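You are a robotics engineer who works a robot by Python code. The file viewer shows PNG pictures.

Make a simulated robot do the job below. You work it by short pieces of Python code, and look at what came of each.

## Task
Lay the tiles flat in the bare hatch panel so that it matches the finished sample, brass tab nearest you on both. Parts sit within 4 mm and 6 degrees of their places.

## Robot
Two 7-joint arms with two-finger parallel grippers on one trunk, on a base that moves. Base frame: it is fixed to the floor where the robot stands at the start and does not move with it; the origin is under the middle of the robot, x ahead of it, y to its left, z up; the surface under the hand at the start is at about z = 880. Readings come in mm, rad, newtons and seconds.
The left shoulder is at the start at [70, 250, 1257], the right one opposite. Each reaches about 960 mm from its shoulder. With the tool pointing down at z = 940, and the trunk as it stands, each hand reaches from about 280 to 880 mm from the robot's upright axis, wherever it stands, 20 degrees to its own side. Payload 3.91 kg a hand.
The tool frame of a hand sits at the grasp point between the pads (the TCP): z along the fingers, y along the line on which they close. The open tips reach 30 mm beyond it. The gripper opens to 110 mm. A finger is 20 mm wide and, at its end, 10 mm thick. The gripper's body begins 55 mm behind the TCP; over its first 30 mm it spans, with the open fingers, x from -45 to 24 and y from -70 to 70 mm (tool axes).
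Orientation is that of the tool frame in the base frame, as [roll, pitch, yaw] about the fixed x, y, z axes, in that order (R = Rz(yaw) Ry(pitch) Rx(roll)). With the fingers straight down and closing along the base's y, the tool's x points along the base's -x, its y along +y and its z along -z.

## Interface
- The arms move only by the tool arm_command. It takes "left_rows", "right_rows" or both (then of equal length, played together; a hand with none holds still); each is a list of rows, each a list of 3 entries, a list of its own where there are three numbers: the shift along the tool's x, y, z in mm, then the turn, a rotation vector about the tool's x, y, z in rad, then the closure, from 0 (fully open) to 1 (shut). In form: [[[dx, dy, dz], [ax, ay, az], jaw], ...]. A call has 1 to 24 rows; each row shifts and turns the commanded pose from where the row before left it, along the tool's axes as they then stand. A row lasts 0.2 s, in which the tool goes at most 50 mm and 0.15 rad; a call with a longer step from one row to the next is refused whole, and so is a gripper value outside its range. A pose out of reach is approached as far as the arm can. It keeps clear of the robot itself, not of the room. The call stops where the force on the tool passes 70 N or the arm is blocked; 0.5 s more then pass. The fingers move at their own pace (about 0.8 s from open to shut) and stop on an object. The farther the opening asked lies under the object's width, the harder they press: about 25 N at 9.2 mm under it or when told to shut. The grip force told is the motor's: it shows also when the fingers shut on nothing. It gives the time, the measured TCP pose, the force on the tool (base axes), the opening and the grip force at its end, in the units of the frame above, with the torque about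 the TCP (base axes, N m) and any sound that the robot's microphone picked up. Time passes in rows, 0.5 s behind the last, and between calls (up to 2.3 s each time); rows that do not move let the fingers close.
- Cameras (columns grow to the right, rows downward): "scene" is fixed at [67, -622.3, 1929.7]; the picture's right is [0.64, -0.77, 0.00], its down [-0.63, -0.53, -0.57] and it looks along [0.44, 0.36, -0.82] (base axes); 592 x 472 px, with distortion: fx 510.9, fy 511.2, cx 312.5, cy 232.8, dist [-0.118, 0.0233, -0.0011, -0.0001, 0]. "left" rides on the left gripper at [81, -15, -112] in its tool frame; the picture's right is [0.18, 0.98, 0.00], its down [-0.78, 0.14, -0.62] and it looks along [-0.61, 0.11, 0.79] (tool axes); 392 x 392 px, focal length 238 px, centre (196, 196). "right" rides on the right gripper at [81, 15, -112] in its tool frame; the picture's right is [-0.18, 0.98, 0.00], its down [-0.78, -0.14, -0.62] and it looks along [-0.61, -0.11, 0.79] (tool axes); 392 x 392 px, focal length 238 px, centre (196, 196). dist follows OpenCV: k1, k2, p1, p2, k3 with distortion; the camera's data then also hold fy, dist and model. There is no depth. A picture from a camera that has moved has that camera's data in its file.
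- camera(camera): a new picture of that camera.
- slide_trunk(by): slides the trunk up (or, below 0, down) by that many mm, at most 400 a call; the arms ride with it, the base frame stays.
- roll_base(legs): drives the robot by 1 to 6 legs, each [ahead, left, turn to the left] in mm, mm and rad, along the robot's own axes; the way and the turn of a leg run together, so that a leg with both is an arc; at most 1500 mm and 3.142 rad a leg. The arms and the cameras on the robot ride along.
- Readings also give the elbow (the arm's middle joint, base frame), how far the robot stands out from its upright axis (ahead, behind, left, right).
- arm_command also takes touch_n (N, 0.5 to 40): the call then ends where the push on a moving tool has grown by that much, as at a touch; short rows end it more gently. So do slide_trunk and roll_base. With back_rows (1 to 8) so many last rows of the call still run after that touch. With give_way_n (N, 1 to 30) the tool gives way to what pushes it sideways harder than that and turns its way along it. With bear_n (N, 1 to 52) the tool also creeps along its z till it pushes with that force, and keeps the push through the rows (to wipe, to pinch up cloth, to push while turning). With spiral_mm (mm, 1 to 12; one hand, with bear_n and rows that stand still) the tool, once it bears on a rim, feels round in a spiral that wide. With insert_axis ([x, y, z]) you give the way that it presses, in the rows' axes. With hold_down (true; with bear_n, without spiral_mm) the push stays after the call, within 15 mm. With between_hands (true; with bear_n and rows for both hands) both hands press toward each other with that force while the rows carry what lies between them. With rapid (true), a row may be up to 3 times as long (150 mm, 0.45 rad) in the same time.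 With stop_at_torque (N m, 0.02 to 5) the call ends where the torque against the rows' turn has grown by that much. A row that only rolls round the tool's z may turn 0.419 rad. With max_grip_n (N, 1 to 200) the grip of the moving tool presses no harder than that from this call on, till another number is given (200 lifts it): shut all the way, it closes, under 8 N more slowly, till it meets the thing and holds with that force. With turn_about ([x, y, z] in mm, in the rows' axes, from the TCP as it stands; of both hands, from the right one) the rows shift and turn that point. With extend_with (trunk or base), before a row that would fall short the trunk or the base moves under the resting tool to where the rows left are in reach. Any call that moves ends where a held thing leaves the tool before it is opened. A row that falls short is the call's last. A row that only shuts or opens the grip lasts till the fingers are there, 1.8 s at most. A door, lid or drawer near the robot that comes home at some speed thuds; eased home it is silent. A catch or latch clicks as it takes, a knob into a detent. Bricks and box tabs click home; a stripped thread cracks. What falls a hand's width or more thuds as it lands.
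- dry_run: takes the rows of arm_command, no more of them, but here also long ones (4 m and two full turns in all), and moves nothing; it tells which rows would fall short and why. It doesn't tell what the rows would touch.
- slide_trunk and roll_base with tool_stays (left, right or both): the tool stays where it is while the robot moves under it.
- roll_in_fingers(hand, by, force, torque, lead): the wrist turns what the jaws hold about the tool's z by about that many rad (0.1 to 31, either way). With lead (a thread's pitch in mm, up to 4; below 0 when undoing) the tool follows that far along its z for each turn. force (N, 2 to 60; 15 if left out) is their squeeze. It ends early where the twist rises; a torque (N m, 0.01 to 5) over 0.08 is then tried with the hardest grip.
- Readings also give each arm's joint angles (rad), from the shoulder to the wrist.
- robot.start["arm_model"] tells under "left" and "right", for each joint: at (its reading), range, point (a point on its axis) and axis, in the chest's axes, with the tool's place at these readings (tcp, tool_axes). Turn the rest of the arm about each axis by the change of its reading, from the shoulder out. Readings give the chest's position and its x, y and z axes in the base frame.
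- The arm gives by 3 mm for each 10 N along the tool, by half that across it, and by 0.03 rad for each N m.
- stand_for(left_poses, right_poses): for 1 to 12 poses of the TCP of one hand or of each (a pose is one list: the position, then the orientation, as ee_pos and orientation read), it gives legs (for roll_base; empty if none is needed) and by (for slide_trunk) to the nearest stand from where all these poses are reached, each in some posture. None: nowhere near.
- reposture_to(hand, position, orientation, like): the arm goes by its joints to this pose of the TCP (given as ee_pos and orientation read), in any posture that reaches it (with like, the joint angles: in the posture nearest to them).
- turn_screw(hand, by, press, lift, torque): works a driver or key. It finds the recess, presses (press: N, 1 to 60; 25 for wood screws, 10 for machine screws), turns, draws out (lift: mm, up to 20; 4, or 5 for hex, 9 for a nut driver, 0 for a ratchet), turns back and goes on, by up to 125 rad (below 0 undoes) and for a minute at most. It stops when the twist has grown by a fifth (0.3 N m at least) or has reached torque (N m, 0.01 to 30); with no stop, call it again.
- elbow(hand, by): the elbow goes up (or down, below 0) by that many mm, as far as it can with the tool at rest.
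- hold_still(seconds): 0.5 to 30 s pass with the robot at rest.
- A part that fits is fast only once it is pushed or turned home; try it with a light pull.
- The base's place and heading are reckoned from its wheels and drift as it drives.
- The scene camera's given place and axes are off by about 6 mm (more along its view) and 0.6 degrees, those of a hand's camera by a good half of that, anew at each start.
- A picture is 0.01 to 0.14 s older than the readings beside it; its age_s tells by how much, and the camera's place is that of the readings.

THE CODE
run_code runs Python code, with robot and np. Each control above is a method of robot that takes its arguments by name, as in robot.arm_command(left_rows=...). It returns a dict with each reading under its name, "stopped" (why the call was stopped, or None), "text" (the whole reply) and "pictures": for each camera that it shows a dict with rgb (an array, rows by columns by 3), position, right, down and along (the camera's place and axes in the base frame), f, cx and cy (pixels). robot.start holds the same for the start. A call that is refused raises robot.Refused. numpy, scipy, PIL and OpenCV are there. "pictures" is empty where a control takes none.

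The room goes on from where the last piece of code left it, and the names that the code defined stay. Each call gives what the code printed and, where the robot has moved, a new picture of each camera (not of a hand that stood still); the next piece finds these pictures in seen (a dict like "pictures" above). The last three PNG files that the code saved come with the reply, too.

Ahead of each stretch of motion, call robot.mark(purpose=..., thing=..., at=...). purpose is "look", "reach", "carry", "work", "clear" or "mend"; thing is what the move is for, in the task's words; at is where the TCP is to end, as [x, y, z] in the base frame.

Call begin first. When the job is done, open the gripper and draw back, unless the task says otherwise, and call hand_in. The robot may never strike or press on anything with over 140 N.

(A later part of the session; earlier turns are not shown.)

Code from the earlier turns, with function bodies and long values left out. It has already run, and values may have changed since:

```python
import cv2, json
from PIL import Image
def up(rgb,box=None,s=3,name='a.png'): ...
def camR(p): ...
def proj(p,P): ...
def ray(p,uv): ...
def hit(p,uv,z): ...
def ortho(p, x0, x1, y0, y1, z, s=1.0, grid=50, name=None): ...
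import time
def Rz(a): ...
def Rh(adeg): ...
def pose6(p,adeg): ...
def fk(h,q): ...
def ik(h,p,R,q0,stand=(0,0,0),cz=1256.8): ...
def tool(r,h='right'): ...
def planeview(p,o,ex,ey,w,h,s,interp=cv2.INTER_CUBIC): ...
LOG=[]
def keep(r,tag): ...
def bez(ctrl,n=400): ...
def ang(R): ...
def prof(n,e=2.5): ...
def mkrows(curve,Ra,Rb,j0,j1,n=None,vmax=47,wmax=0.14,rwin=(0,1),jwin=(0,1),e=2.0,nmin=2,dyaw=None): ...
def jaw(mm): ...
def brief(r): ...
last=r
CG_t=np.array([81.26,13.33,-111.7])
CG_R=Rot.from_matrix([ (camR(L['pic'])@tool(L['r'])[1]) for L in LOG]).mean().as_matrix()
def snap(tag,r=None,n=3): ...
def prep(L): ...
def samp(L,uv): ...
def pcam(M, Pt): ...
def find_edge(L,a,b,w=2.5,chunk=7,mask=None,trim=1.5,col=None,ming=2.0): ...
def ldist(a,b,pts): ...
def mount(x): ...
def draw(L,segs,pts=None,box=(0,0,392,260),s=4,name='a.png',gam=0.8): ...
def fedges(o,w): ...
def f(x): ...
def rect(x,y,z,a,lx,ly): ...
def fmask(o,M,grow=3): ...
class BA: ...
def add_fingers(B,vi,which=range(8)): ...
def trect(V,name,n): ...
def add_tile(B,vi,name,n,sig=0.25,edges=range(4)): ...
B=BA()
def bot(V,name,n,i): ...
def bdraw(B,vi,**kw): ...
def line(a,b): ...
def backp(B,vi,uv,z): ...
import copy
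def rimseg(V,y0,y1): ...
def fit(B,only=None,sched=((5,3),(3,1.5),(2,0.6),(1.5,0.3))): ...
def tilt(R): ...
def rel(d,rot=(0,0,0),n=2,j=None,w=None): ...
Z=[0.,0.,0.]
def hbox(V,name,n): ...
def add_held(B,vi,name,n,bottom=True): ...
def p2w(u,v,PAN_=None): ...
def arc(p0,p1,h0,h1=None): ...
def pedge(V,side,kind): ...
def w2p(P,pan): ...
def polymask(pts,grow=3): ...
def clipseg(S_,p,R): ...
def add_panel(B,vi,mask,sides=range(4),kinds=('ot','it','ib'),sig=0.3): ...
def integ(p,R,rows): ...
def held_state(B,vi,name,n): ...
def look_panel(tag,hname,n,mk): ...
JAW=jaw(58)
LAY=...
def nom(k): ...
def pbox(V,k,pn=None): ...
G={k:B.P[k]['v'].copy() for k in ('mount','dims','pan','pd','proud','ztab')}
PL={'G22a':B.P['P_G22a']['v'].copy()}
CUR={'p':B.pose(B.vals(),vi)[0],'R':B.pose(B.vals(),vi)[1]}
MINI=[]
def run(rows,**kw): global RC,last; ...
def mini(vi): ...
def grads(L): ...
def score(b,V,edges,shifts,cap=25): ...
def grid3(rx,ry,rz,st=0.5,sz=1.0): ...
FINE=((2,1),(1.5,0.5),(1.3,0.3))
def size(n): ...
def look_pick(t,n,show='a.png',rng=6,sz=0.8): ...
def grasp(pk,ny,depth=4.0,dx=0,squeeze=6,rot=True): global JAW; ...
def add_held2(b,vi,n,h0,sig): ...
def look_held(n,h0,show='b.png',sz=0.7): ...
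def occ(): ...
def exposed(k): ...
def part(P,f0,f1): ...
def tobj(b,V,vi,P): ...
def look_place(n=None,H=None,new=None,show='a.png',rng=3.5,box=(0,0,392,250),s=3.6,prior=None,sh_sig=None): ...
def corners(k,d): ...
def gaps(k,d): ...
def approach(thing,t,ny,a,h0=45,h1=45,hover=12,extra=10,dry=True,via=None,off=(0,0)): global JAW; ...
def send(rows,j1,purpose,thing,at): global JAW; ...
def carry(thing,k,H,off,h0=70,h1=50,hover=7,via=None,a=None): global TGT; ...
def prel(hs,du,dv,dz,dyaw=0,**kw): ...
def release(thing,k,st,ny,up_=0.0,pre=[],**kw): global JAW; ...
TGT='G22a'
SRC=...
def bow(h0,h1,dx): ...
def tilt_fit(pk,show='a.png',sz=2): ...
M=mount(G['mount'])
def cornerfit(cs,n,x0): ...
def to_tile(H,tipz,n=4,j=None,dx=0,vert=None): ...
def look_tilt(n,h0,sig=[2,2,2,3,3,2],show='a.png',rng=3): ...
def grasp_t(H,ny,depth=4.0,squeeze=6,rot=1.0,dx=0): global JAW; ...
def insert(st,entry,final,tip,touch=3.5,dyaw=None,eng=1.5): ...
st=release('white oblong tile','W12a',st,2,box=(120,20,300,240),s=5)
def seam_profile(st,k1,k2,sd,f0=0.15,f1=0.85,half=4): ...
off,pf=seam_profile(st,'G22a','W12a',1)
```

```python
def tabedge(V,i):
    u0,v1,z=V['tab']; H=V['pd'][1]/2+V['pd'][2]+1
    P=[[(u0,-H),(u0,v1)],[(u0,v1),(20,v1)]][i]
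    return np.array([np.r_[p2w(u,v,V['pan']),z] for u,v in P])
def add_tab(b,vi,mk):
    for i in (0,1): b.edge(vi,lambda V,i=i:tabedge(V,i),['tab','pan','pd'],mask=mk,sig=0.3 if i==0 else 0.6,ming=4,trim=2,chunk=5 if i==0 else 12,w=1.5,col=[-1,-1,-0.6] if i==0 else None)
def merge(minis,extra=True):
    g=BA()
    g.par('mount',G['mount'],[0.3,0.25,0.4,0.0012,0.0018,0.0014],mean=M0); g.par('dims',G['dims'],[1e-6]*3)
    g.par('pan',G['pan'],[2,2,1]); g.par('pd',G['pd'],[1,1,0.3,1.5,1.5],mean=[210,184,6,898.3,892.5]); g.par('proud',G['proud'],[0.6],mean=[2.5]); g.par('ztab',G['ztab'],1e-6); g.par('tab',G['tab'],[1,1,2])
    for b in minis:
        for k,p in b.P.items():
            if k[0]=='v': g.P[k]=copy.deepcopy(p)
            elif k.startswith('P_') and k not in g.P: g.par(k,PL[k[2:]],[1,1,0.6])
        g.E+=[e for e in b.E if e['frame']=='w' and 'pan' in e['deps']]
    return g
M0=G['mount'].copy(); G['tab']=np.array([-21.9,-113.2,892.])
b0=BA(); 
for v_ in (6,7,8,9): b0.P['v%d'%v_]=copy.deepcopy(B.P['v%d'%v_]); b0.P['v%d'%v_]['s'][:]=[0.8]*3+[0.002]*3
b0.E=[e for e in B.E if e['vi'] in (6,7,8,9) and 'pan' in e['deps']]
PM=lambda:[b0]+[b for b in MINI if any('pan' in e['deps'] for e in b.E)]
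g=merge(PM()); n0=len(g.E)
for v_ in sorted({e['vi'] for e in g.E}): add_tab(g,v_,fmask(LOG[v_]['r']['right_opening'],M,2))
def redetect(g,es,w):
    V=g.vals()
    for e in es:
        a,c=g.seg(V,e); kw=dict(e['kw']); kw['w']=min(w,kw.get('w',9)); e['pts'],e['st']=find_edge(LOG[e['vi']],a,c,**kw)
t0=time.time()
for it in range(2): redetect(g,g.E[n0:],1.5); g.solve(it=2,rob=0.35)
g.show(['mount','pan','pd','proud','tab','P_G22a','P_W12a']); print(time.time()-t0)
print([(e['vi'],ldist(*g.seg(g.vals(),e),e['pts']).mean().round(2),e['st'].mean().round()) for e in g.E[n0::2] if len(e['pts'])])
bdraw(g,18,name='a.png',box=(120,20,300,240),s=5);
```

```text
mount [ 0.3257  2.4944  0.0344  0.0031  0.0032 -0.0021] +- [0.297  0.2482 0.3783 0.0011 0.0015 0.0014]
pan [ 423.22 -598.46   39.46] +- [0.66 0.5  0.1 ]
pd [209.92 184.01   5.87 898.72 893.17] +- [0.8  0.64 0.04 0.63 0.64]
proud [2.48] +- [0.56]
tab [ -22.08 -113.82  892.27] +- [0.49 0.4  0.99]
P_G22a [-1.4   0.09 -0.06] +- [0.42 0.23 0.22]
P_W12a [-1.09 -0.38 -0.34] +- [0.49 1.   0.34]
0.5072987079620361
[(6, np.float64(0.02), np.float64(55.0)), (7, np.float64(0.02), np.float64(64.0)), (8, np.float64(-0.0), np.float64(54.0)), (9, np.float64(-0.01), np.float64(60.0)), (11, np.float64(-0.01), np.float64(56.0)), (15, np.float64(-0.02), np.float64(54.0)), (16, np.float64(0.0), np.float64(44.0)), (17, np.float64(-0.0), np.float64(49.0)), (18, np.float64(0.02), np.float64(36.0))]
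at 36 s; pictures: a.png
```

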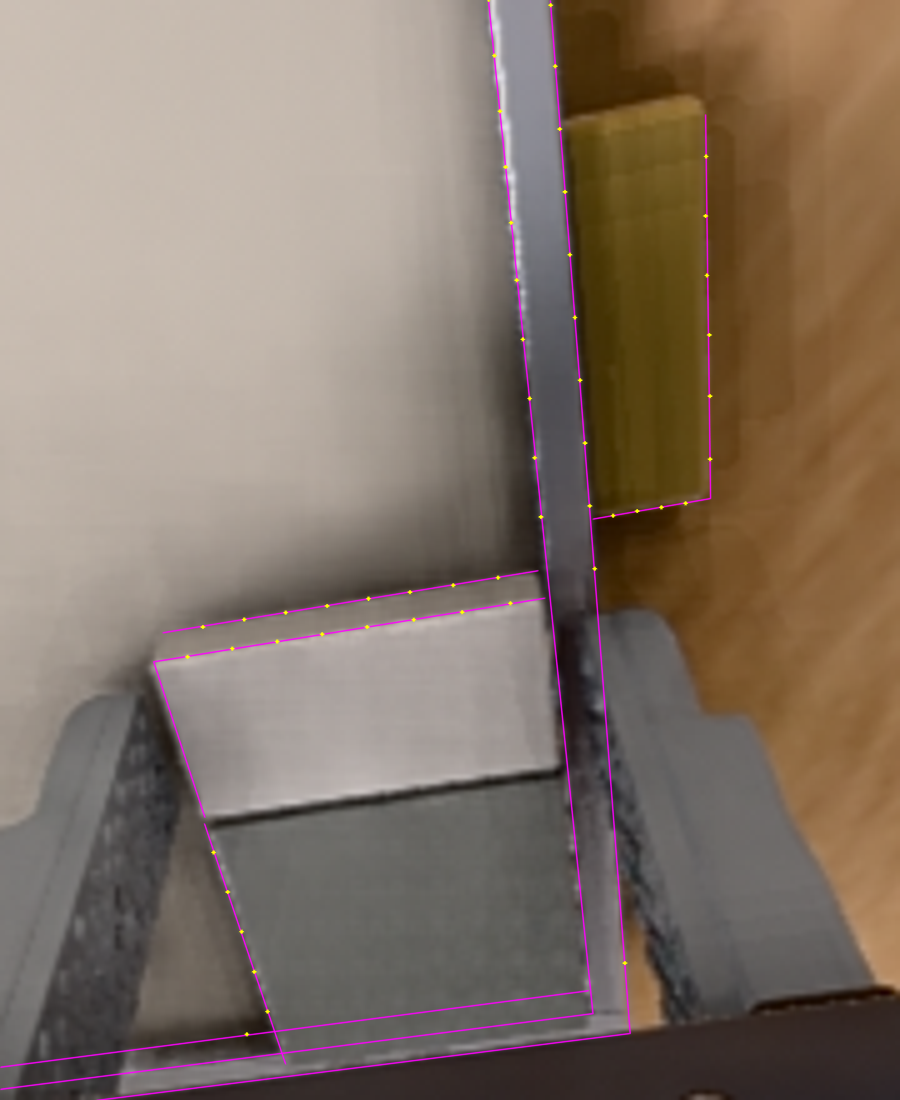

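```python
def adopt(g):
    for k in ('mount','pan','pd','proud','tab'): G[k]=g.P[k]['v'].copy()
adopt(g); PL['G22a']=g.P['P_G22a']['v'].copy(); PL['W12a']=g.P['P_W12a']['v'].copy()
def seams(k):
    c,r_,a,b_=LAY[k]; own={}
    for k2 in PL:
        c2,r2,a2,b2=LAY[k2]
        for i in range(a2):
            for j in range(b2): own[(c2+i,r2+j)]=k2
    cells=[[(c+i,r_-1) for i in range(a)],[(c+a,r_+i) for i in range(b_)],[(c+a-1-i,r_+b_) for i in range(a)],[(c-1,r_+b_-1-i) for i in range(b_)]]; out=[]
    for sd,cs in enumerate(cells):
        ks=[own.get(x) for x in cs]; i=0
        while i<len(cs):
            j=i
            while j<len(cs) and ks[j]==ks[i]: j+=1
            if ks[i]: out.append((sd,i/len(cs),j/len(cs),ks[i]))
            i=j
    return out
def inset(P,w): d=P[1]-P[0]; return P-w*np.array([d[1],-d[0],0])/np.linalg.norm(d)
def look_place(n=None,H=None,new=None,show='a.png',rng=3.5,box=(0,0,392,250),s=3.6,sh_sig=None,sp=0.3):
    L=snap('place'); vi=len(LOG)-1; b=mini(vi); M=mount(G['mount']); mk=fmask(last['right_opening'],M,2)
    for k,v in PL.items(): b.par('P_'+k,v,[0.6,0.6,0.6] if k==new else [sp,sp,sp])
    if H is not None:
        add_held2(b,vi,n,H,sh_sig or [0.6,0.2,0.25,0.3,0.8,0.3]); mk=mk|polymask(pcam(M,hbox(b.vals(),'H',n)),3)
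    V=b.vals(); p,R=b.pose(V,vi); cam=p+R@CG_t; e0=len(b.E); mt=mk.copy(); sm=[]
    for k in PL:
        bx=pbox(V,k); dep=['P_'+k,'pan','pd','proud']
        if not (((bx-cam)@(R@CG_R[2]))>30).all(): continue
        mt|=polymask(tobj(b,V,vi,bx),4)
        for sd,f0,f1 in exposed(k):
            idx=[sd,(sd+1)%4]; d=bx[idx[1]]-bx[idx[0]]; out=(cam-bx[sd])[:2]@np.array([d[1],-d[0]])/np.linalg.norm(d)
            b.edge(vi,lambda V,k=k,idx=idx,f0=f0,f1=f1:part(pbox(V,k)[idx],f0,f1),dep,ming=4,mask=mk,sig=0.3 if not 8<out<35 else 0.6,trim=2.5,chunk=9,w=2)
            if out>40:
                b.edge(vi,lambda V,k=k,idx=idx,f0=f0,f1=f1:part(pbox(V,k)[4:][idx],f0,f1),dep,ming=3,mask=mk,sig=0.6,trim=4,chunk=9,w=1.5); b.E[-1]['sw']=0.5
        for sd,f0,f1,k2 in seams(k):
            idx=[sd,(sd+1)%4]; P=part(bx[idx],f0,f1); cc=[]
            for w in (5,-5):
                Q=inset(P,w); uv=tobj(b,V,vi,Q[0]+np.linspace(0.2,0.8,15)[:,None]*(Q[1]-Q[0])); ii=np.clip(uv.astype(int),0,391); ok=(uv.min(1)>3)&(uv.max(1)<389)&~mk[ii[:,1],ii[:,0]]
                cc.append(np.median(L['img'][ii[ok,1],ii[ok,0]],0) if ok.sum()>2 else None)
            if cc[0] is None or cc[1] is None or np.linalg.norm(cc[0])<0.75*np.linalg.norm(cc[1]): continue
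            b.edge(vi,lambda V,k=k,idx=idx,f0=f0,f1=f1:inset(part(pbox(V,k)[idx],f0,f1),0.2),dep,ming=6,mask=mk,sig=0.45,trim=3,chunk=9,w=1.5,col=list(-cc[0]-1))
    e1=len(b.E); add_panel(b,vi,mk,kinds=('ot',)); e2=len(b.E); add_panel(b,vi,mt,kinds=('it','ib'))
    if w2p(cam,G['pan'])[1]<-35 and ((tabedge(V,0)-cam)@(R@CG_R[2])>60).all(): add_tab(b,vi,mk)
    sh=grid3(rng,rng,2,0.5,1.0); sc_=score(b,V,b.E[e0:],sh); sc_=sc_/sc_.max()-0.0012*(sh**2).sum(1); b.P['v%d'%vi]['v'][:3]=-sh[sc_.argmax()]
    for e in b.E[e1:e2]: e['kw']['col']=None; e['kw']['w']=1.5
    fit(b,None,FINE); V=b.vals(); p,R=b.pose(V,vi); CUR['p'],CUR['R']=p,R
    out=dict(b=b,vi=vi,p=p,R=R,tip=(p+R@[0,0,30])[2]-G['pd'][3]-G['proud'][0])
    msg='place: rms %s dv %s tip over tiles %.2f'%(b.rms(),V['v%d'%vi][:3].round(1),out['tip'])
    moved={k:(V['P_'+k]-PL[k]).round(1).tolist() for k in PL if np.abs(V['P_'+k]-PL[k]).max()>0.3}
    for k in PL: PL[k]=V['P_'+k].copy() if k==new else (PL[k]+V['P_'+k])/2
    if H is not None:
        hs=held_state(b,vi,'H',n); out.update(c=hs['c'],yaw=hs['yaw'],zb=hs['zb']-G['proud'][0],H=V['H'].copy())
        msg+='\n  H %s off %s yaw %.2f bottom over tiles %s gaps(-v,+u,+v,-u) %s'%(V['H'].round(2),(hs['c']-nom(TGT)).round(2),hs['yaw'],out['zb'].round(1),gaps(TGT,np.r_[hs['c']-nom(TGT),hs['yaw']]).round(2))
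    if new: msg+='\n  laid %s %s gaps %s'%(new,PL[new].round(2),gaps(new,PL[new]).round(2))
    print(msg,'changes',moved)
    if show: bdraw(b,vi,name=show,gam=0.7,box=box,s=s)
    MINI.append(b); return out
t=SRC['B22']; approach('blue square tile',t,2,-180,via=bow(60,60,40),extra=9)
pk=look_pick((t[0],t[1],t[2],-180),(2,2))
```

```text
14 rows
t 39.0 p [ 365.1 -180.4  934.3] a 179.83 tilt [-0.09 -0.11] open 60.5 grip 0.1 F [0.0, -0.3, 0.2] res [-0.09 -0.11  0.17]
pick: tile [ 366.75 -182.24  891.51 -180.7 ] in tool [ 1.5   0.38 42.85] dyaw -0.52 rms (48, 0.266) dv [ 0.  -0.  -0.2]
at 39 s; pictures: scene, right, a.png
```

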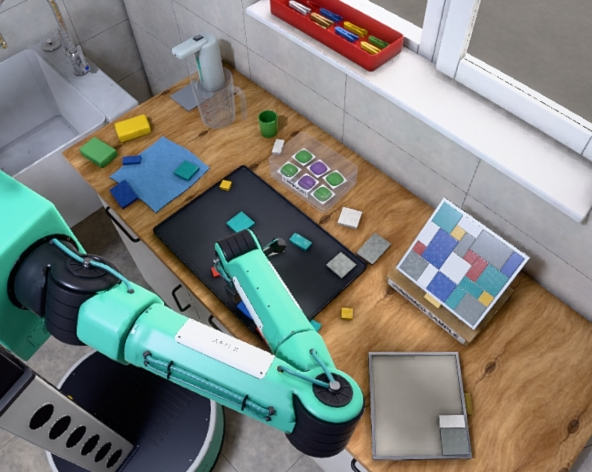

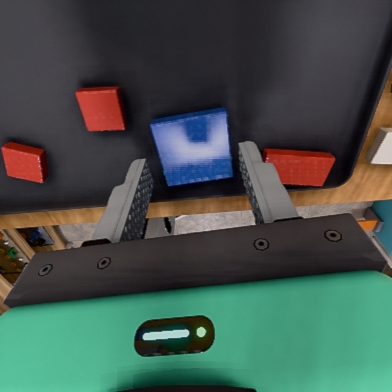

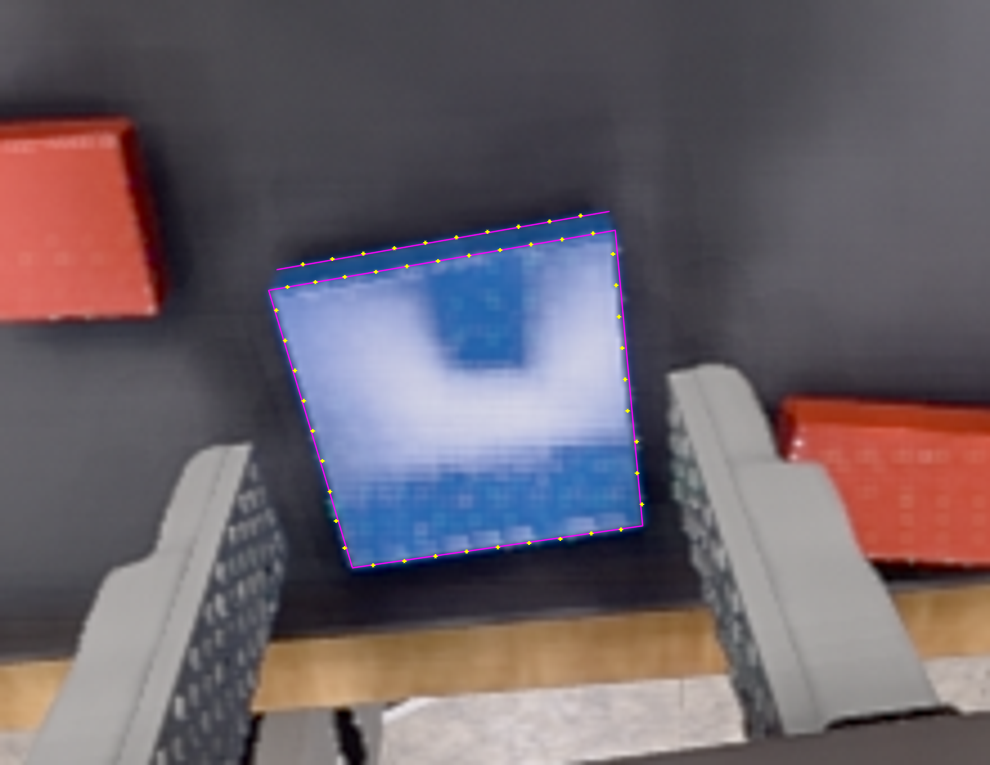

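```python
def held_ok(H,ny):
    ok=abs(last['right_opening']-size(ny)+0.6)<1.0 and last['right_grasp_force']>6 and 24.6<H[2]<27.6 and abs(H[4])<3
    if not ok: print('GRIP NOT AS PLANNED')
    return ok
grasp(pk,2); H=look_held((2,2),[0,0,26,0,0,0])
if held_ok(H,2):
    carry('blue square tile','B22',H,np.array([0.5,0.3]),via=bow(60,60,40),hover=5); st=look_place((2,2),H)
```

```text
t 41.0 p [ 366.9 -181.6  916.8] a 179.43 tilt [-0.15 -0.17] open 50.7 grip 13.1 F [0.5, 0.4, 2.2] res [-0.14 -0.16  0.04]
held [ 0.03 -0.27 25.21  0.11  0.04  0.04] +- [0.21 0.38] (39, 0.143)
13 rows
t 44.6 p [ 464.7 -647.9  939.4] a -140.64 tilt [-0.09 -0.  ] open 50.7 grip 13.5 F [-0.2, -0.7, -0.5] res [-0.09 -0.    0.1 ]
place: rms (87, 0.131) dv [ 1.5  0.3 -0.7] tip over tiles 7.95
  H [ 0.26 -0.23 25.25  0.16  0.39  0.15] off [ 2.35 -1.13] yaw -0.26 bottom over tiles [4.2 4.6 4.5 4.1] gaps(-v,+u,+v,-u) [  0.05  76.79 132.32   4.09] changes {}
at 45 s; pictures: scene, right, b.png, a.png
```

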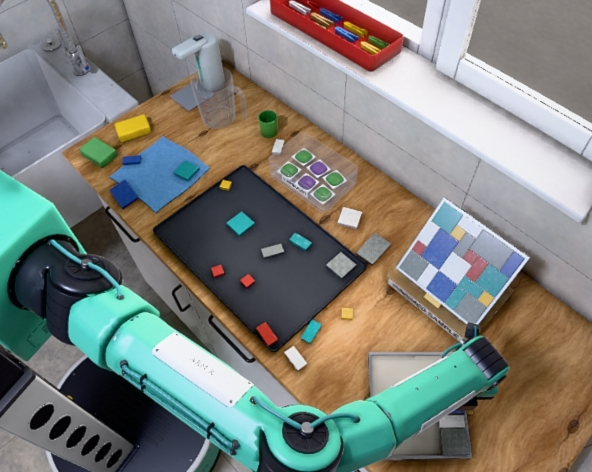

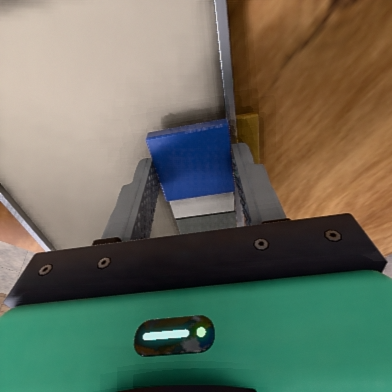

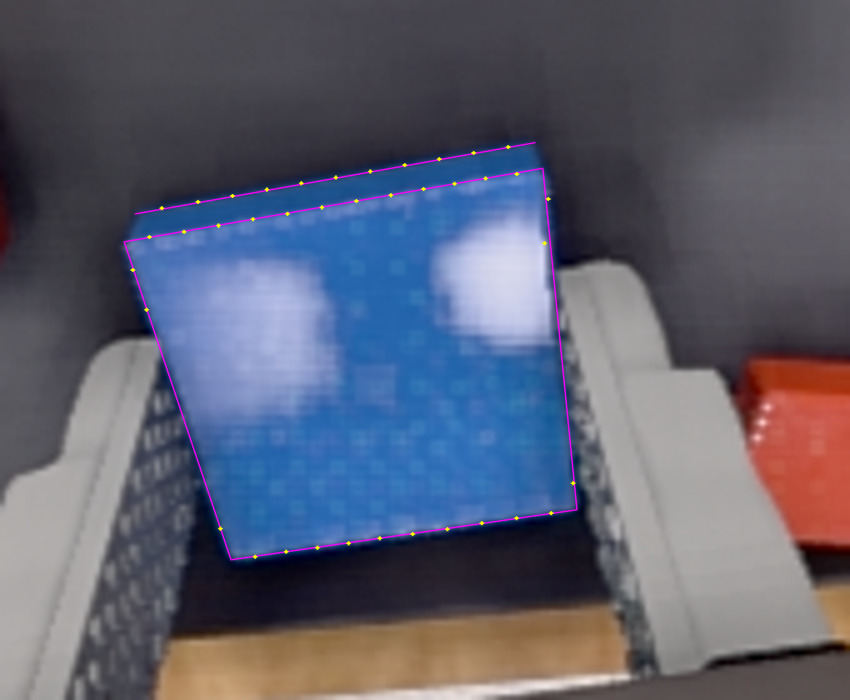

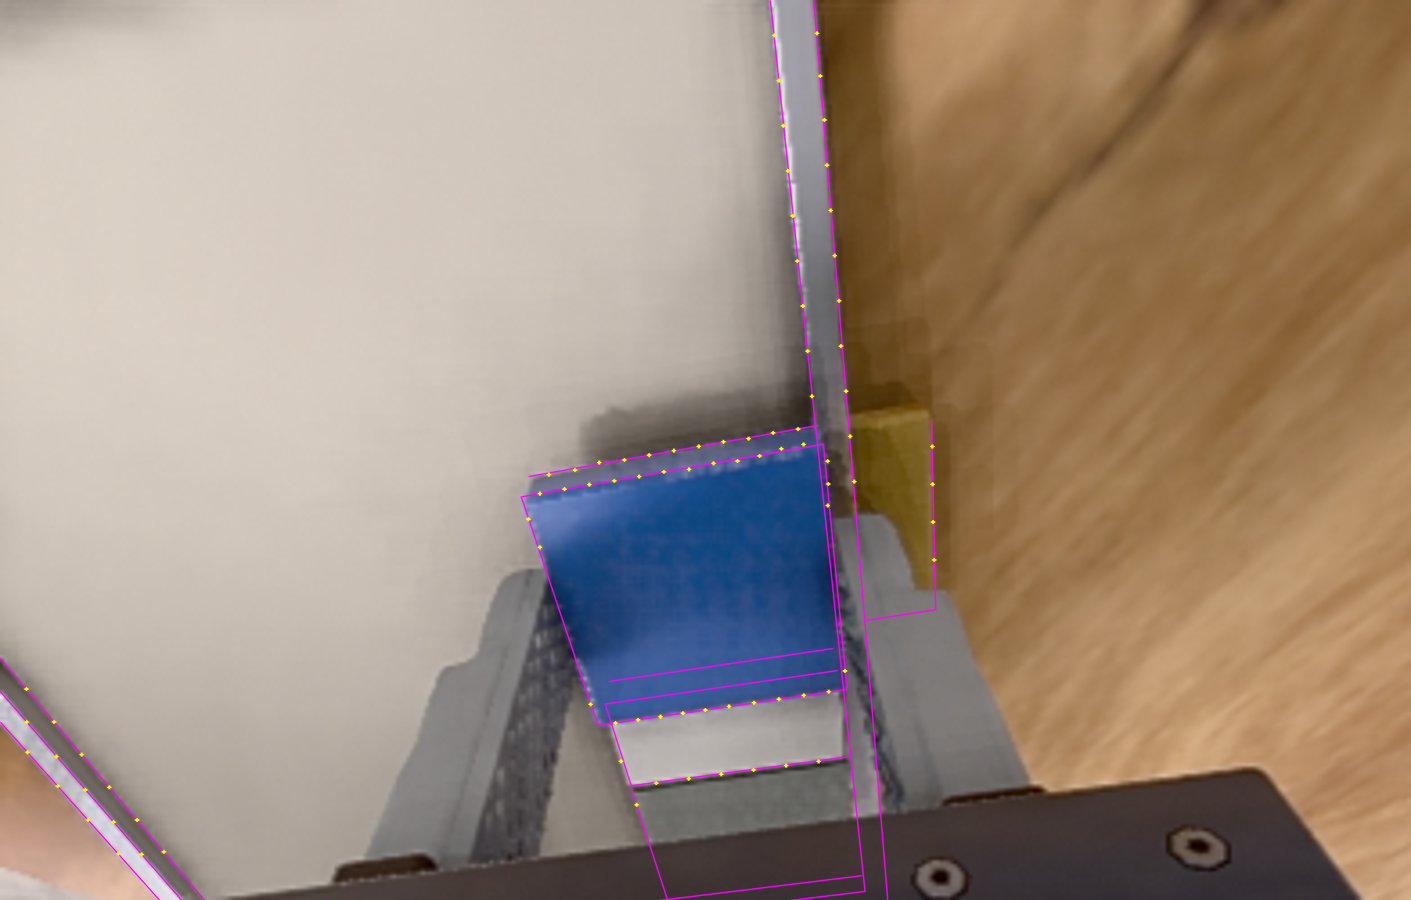

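```python
insert(st,(0.0,-0.4),(-1.3,-1.0),-0.8,eng=3)
st=look_place((2,2),st['H'])
```

```text
t 45.9 p [ 463.  -650.4  930. ] a -140.64 tilt [-0.09 -0.  ] open 50.7 grip 13.2 F [0.3, 0.6, 0.1] res [-0.08 -0.    0.09]
place: rms (81, 0.174) dv [ 0.6  1.1 -0.7] tip over tiles -1.17
  H [ 0.16 -0.15 25.23  0.23  0.62  0.33] off [-0.75 -0.82] yaw -0.38 bottom over tiles [-4.9 -4.4 -4.6 -5.1] gaps(-v,+u,+v,-u) [  0.31  79.83 131.95   1.1 ] changes {'W12a': [-0.2, 0.3, 0.0]}
at 46 s; pictures: scene, right, a.png
```

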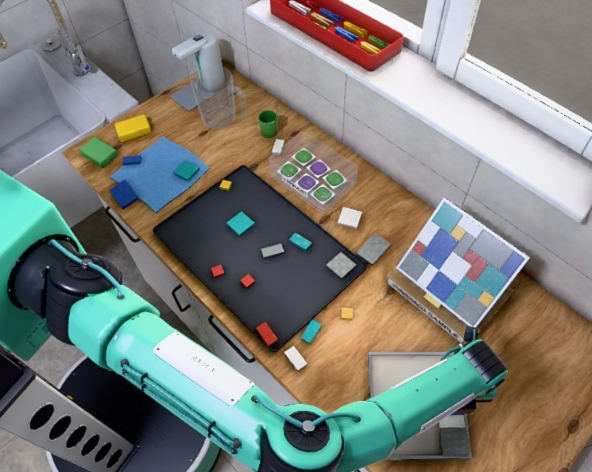

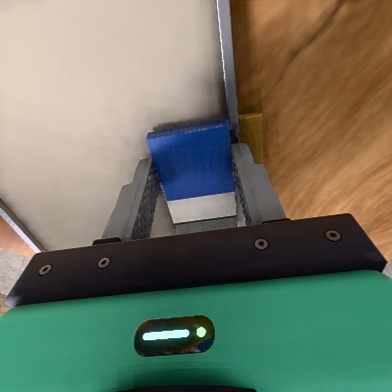

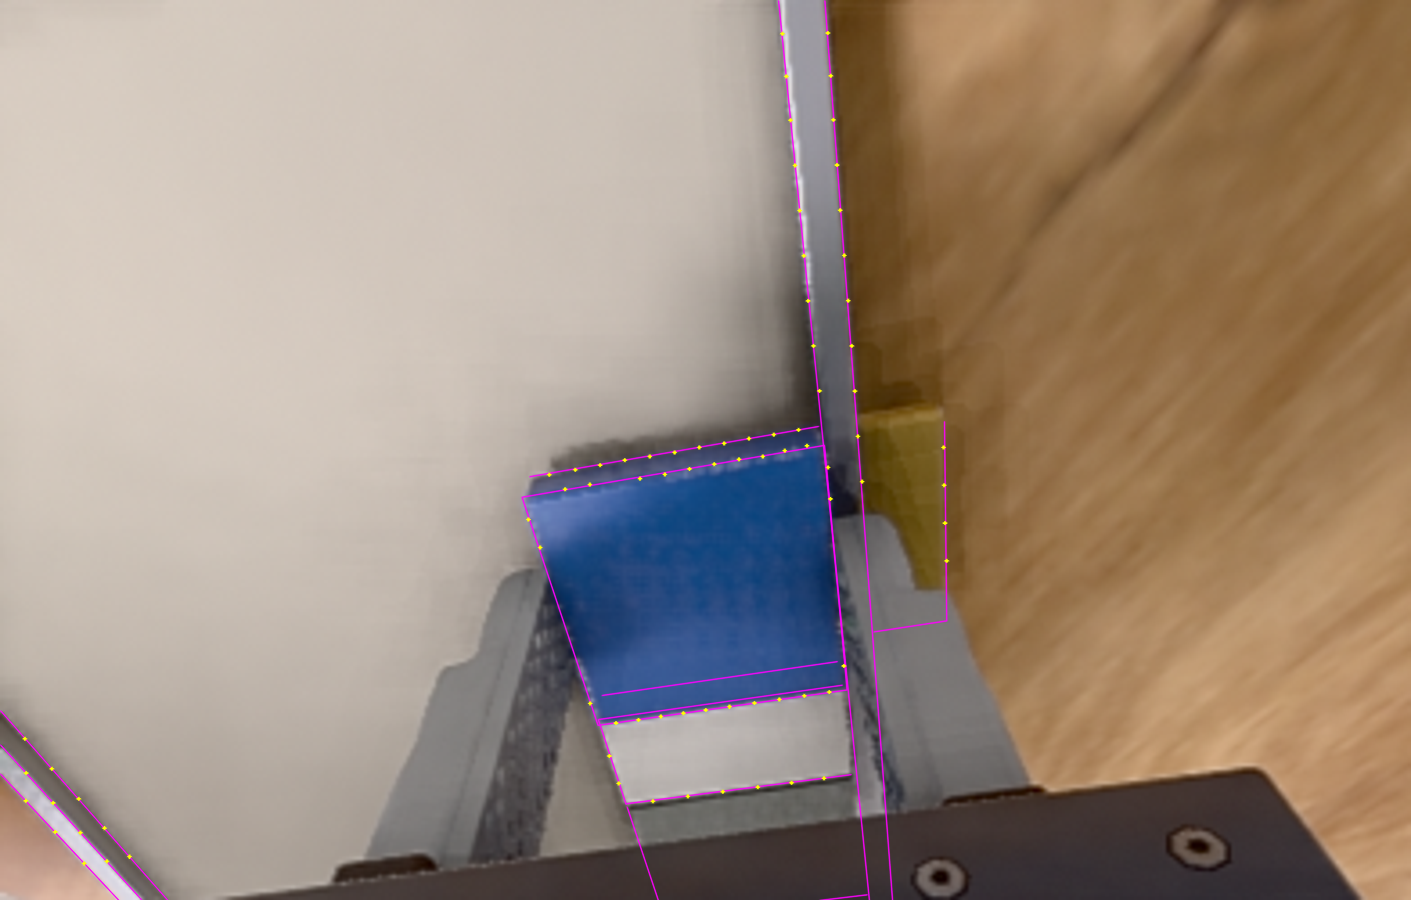

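```python
def finish(thing,k,st,ny,du=0,dv=0,dz=0,**kw):
    pre=prel(st,du,dv,dz,w=[1])+[[Z,Z,JAW]] if (du or dv or dz) else []
    st=dict(st); st['c']=st['c']+0.8*np.array([du,dv])
    return release(thing,k,st,ny,pre=pre,**kw)
st=finish('blue square tile','B22',st,2,du=-0.7,box=(100,60,300,240),s=5)
```

```text
t 46.8 p [ 461.6 -649.4  929.4] a -140.52 tilt [-0.15  0.  ] open 57.7 grip 0.3 F [0.0, 0.1, 0.2] res [-0.13  0.   -0.03]
place: rms (74, 0.184) dv [ 1.6  0.2 -0.3] tip over tiles -1.10
  laid B22 [-1.46 -0.73  0.21] gaps [  0.48  80.61 131.93   0.24] changes {'B22': [-0.1, 0.1, 0.6]}
at 47 s; pictures: scene, right, a.png
```

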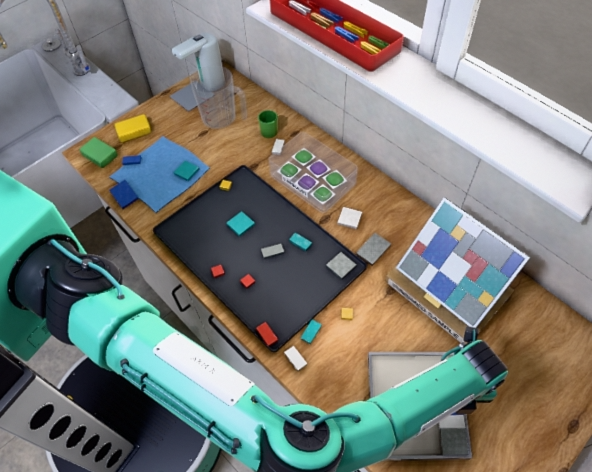

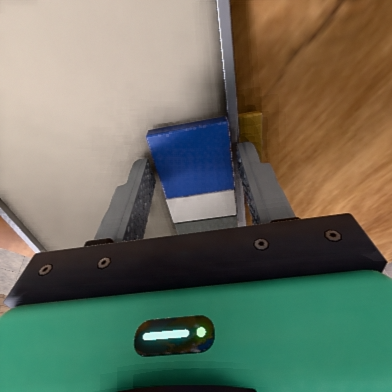

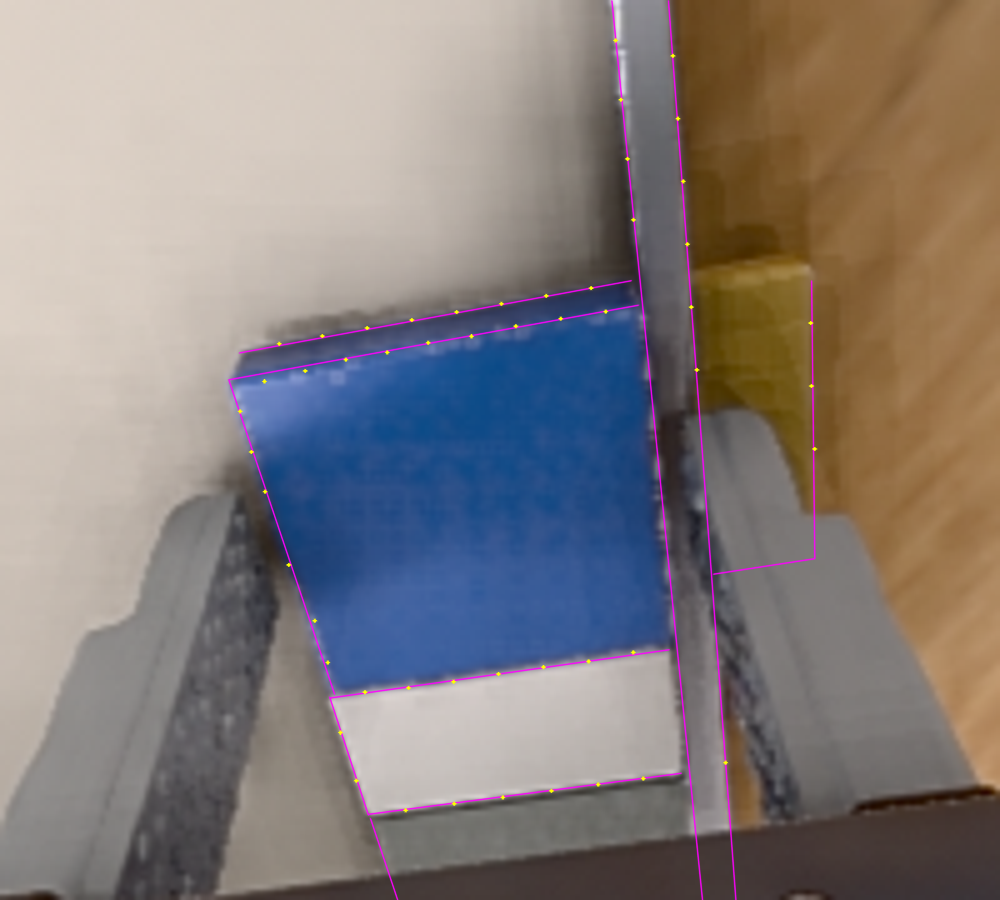

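```python
def topview(pk,z,half=60,s=7,name='b.png',fing=None,dx=0):
    b=pk['b']; V=b.vals(); vi=pk['vi']; T=pk['T']; n=int(2*half*s)
    Y,X=np.meshgrid(T[1]+half-np.arange(n)/s,T[0]+half-np.arange(n)/s)
    uv=tobj(b,V,vi,np.stack([X,Y,np.full_like(X,z)],-1)).astype(np.float32)
    im=cv2.remap((((LOG[vi]['img']/255)**0.6)*255).astype(np.uint8),uv[...,0]-0.5,uv[...,1]-0.5,cv2.INTER_CUBIC)
    if fing:
        Rr=Rh(T[3])
        for sg in (-1,1):
            P=np.array([[dx+x,sg*(fing/2+t),0] for x,t in ((-10,0),(10,0),(10,10),(-10,10))])@Rr.T
            cv2.polylines(im,[np.c_[(half-P[:,1])*s,(half-P[:,0])*s].round().astype(np.int32)],True,(255,255,0),1)
    Image.fromarray(im).save(name)
t=SRC['T12a']; approach('teal oblong tile',t,2,-79,via=bow(55,55,0),extra=8,hover=14,off=(0,-2))
pk=look_pick((t[0],t[1],t[2],-79),(1,2)); topview(pk,890.5,fing=59.4)
```

```text
11 rows
t 50.2 p [ 404.8 -327.2  932.1] a -79.1 tilt [ 0.15 -0.17] open 58.8 grip 0.1 F [-0.3, 0.2, -0.2] res [ 0.15 -0.17  0.1 ]
pick: tile [ 407.9  -325.41  888.16  -79.69] in tool [ 1.81  3.07 44.42] dyaw -0.58 rms (36, 0.274) dv [-0.   0.   0.2]
at 50 s; pictures: scene, right, a.png, b.png
```

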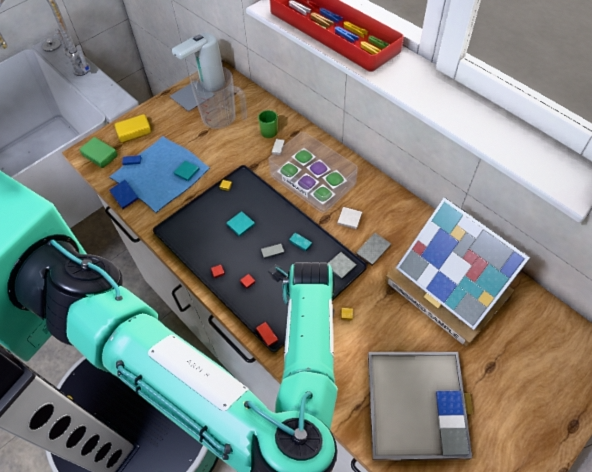

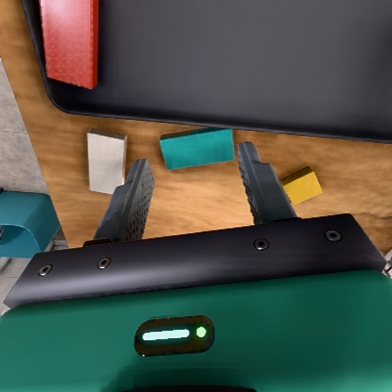

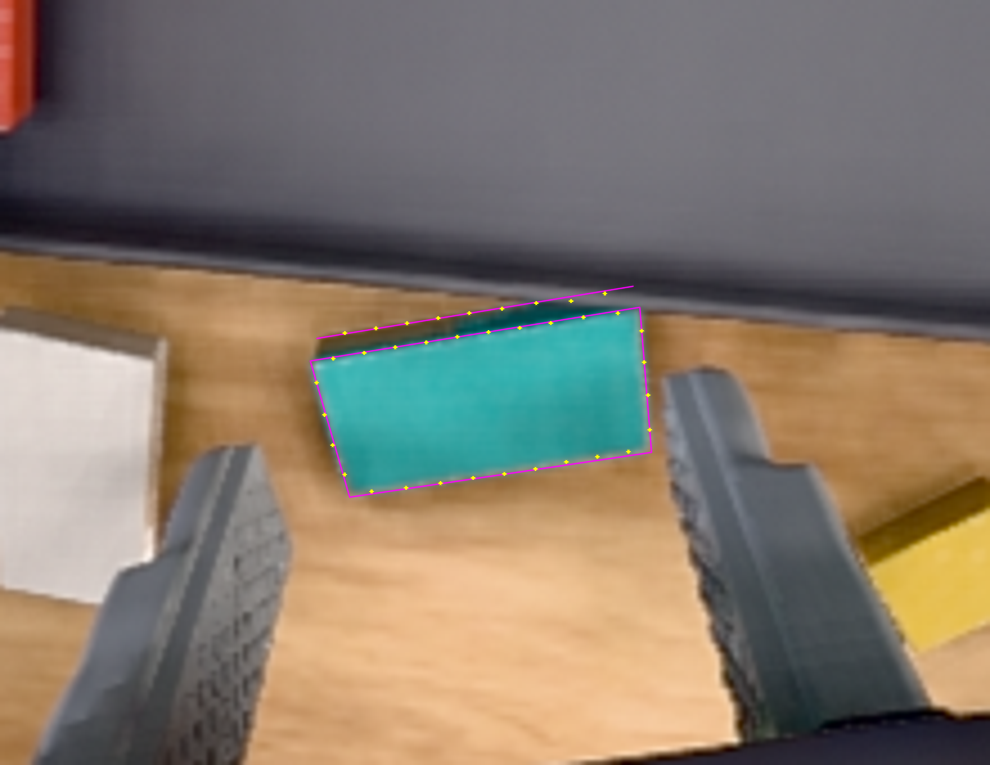

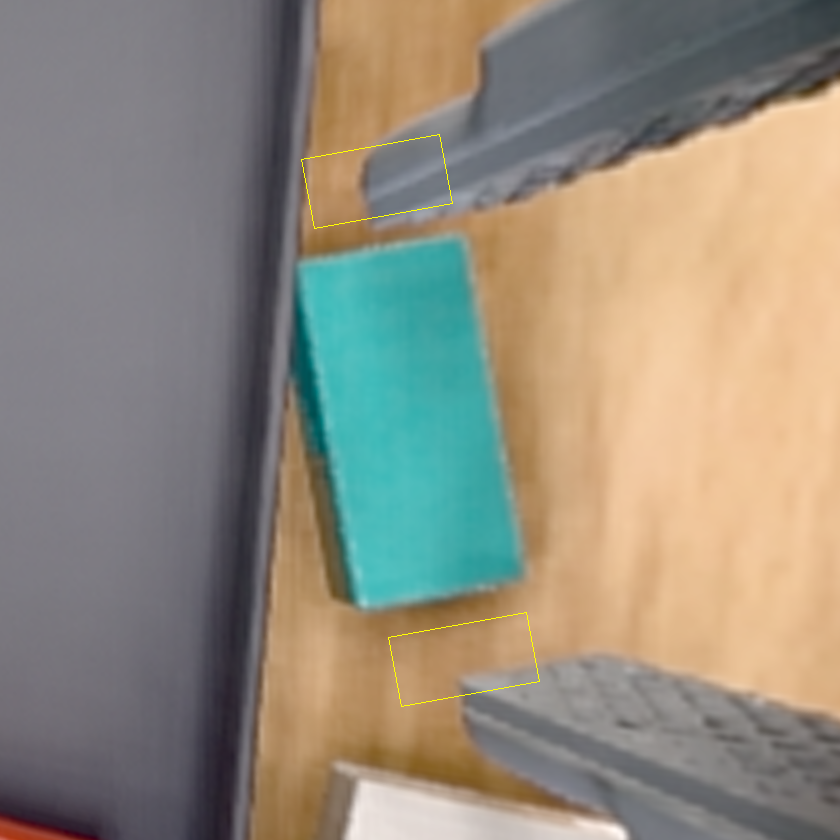

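```python
def bow2(h0,h1,dx,away):
    def f(p0,p1):
        z=np.array([0,0,1.]); m=(p0+p1)/2+[dx,0,(h0+h1)/2]; aw=np.r_[away,0]
        return bez([p0,p0+z*h0*0.5+aw,p0+z*h0+aw,m,p1+z*h1,p1+z*h1*0.5,p1])
    return f
grasp(pk,2,dx=-3.5); H=look_held((1,2),[3.5,0,26,0,0,0])
if held_ok(H,2):
    carry('teal oblong tile','T12a',H,np.array([0.3,0.3]),via=bow2(55,55,0,(0,-4)),hover=5); st=look_place((1,2),H)
```

```text
t 51.8 p [ 407.2 -329.2  914.1] a -79.5 tilt [ 0.26 -0.06] open 50.9 grip 12.4 F [-0.4, -0.5, -0.2] res [ 0.25 -0.04 -0.08]
held [ 3.97 -0.14 26.11  0.01  0.66  0.01] +- [0.29 0.55] (32, 0.258)
11 rows
t 55.2 p [ 492.3 -625.5  940.3] a -140.47 tilt [0.09 0.17] open 50.9 grip 12.5 F [0.3, 0.1, -1.2] res [ 0.09  0.17 -0.07]
place: rms (89, 0.124) dv [-0.  -0.8 -0.2] tip over tiles 9.91
  H [ 4.06 -0.06 26.05  0.    0.32  0.02] off [ 1.49 -1.51] yaw -0.08 bottom over tiles [5.4 5.6 5.6 5.4] gaps(-v,+u,+v,-u) [ -0.23  51.73 132.79   3.42] changes {}
at 55 s; pictures: scene, right, b.png, a.png
```

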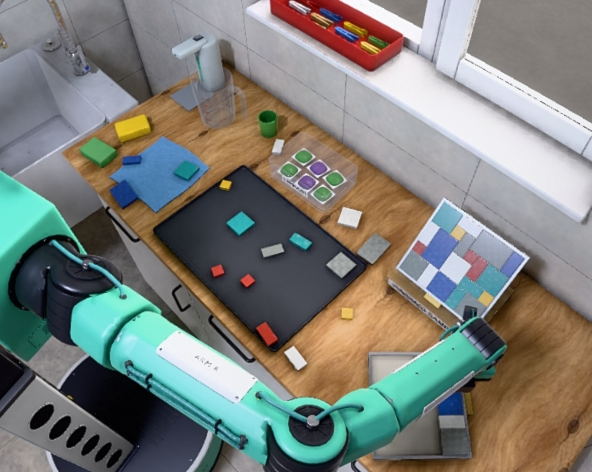

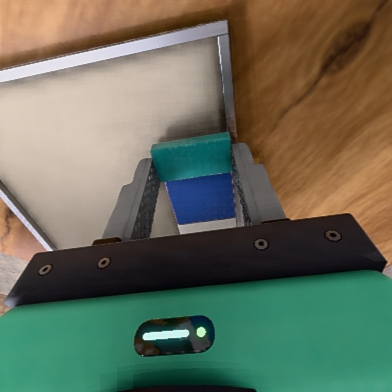

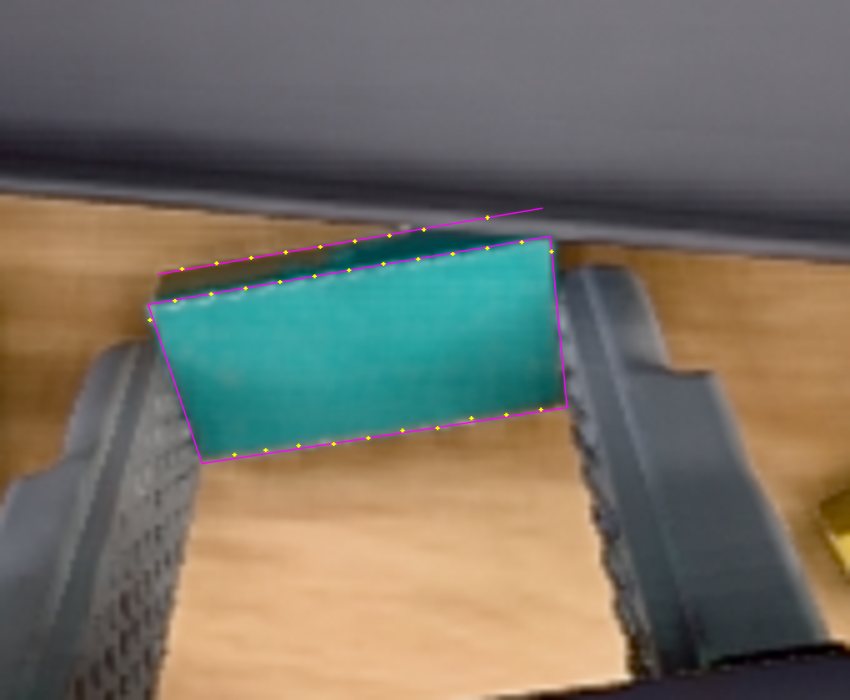

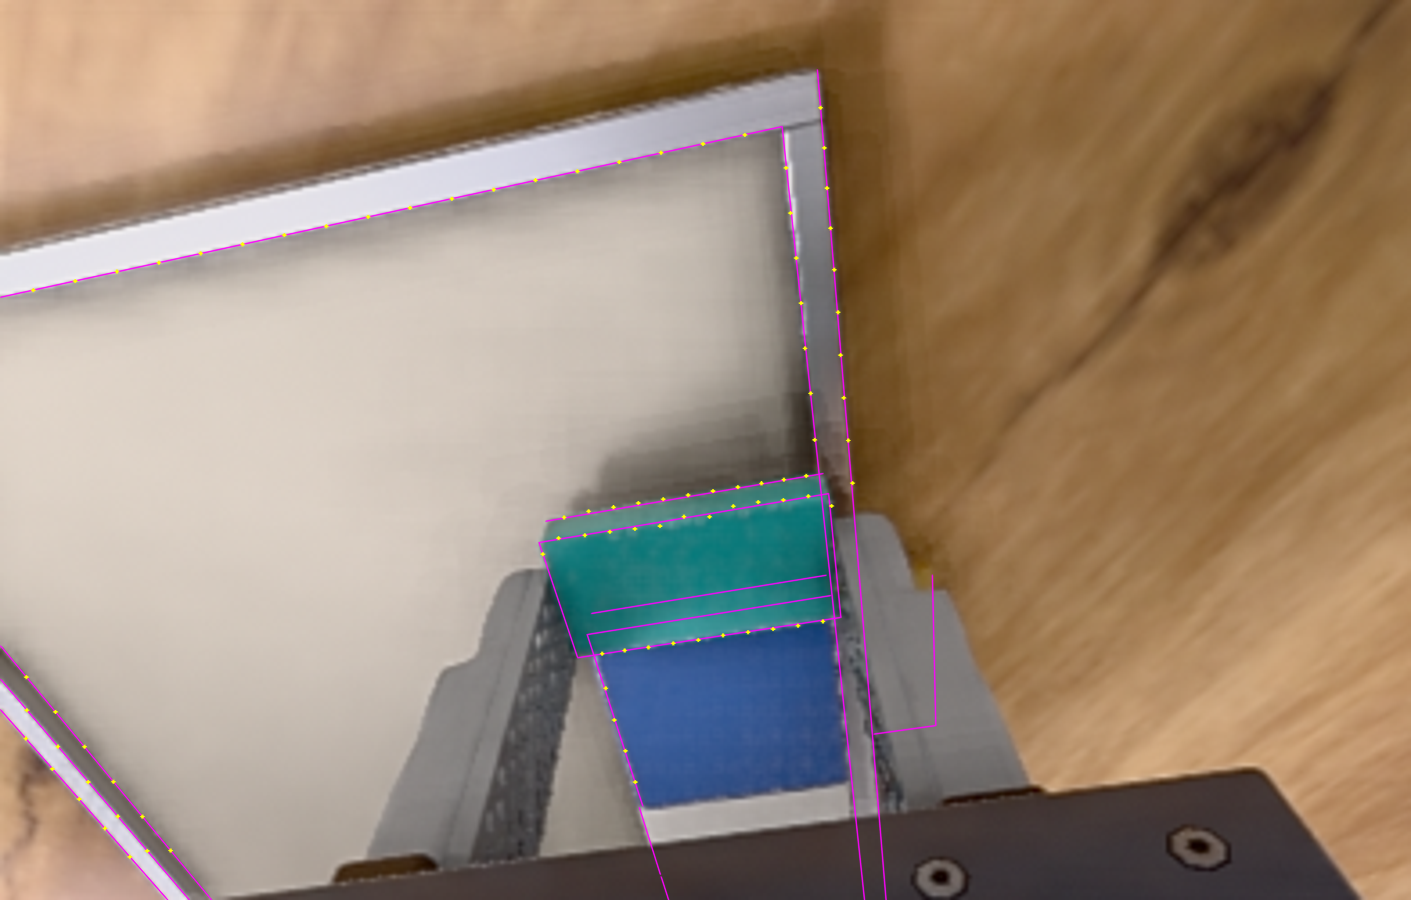

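```python
def panview(st,u0=-115,u1=115,v0=-120,v1=102,s=5,name='b.png',lines=True,z=None):
    b=st['b']; V=b.vals(); vi=st['vi']; z=G['pd'][3]+G['proud'][0] if z is None else z
    U,Vv=np.meshgrid(u0+(np.arange(int((u1-u0)*s))+.5)/s,v1-(np.arange(int((v1-v0)*s))+.5)/s); xy=p2w(U,Vv,V['pan'])
    uv=tobj(b,V,vi,np.stack([xy[0],xy[1],np.full_like(U,z)],-1)).astype(np.float32)
    im=cv2.remap((((LOG[vi]['img']/255)**0.75)*255).astype(np.uint8),uv[...,0]-0.5,uv[...,1]-0.5,cv2.INTER_CUBIC)
    if lines:
        for k,d in PL.items():
            C=corners(k,d); cv2.polylines(im,[(np.c_[(C[:,0]-u0)*s-.5,(v1-C[:,1])*s-.5]*16).round().astype(np.int32)],True,(255,0,255),1,cv2.LINE_AA,4)
    if name: Image.fromarray(im).save(name)
    return im
panview(st,-50,120,-110,-20,s=8)
off,pf=seam_profile(st,'W12a','B22',1); gr=np.gradient(pf.mean(1)); print(off[gr.argmin()],pf.mean(1).round().tolist())
```

```text
-1.5 [141.0, 143.0, 145.0, 148.0, 150.0, 151.0, 149.0, 143.0, 134.0, 121.0, 107.0, 92.0, 79.0, 69.0, 62.0, 58.0, 55.0, 54.0, 54.0, 54.0, 54.0, 55.0, 55.0, 56.0, 57.0, 57.0, 57.0, 57.0, 57.0, 57.0, 57.0, 57.0, 57.0]
at 55 s; pictures: b.png
```

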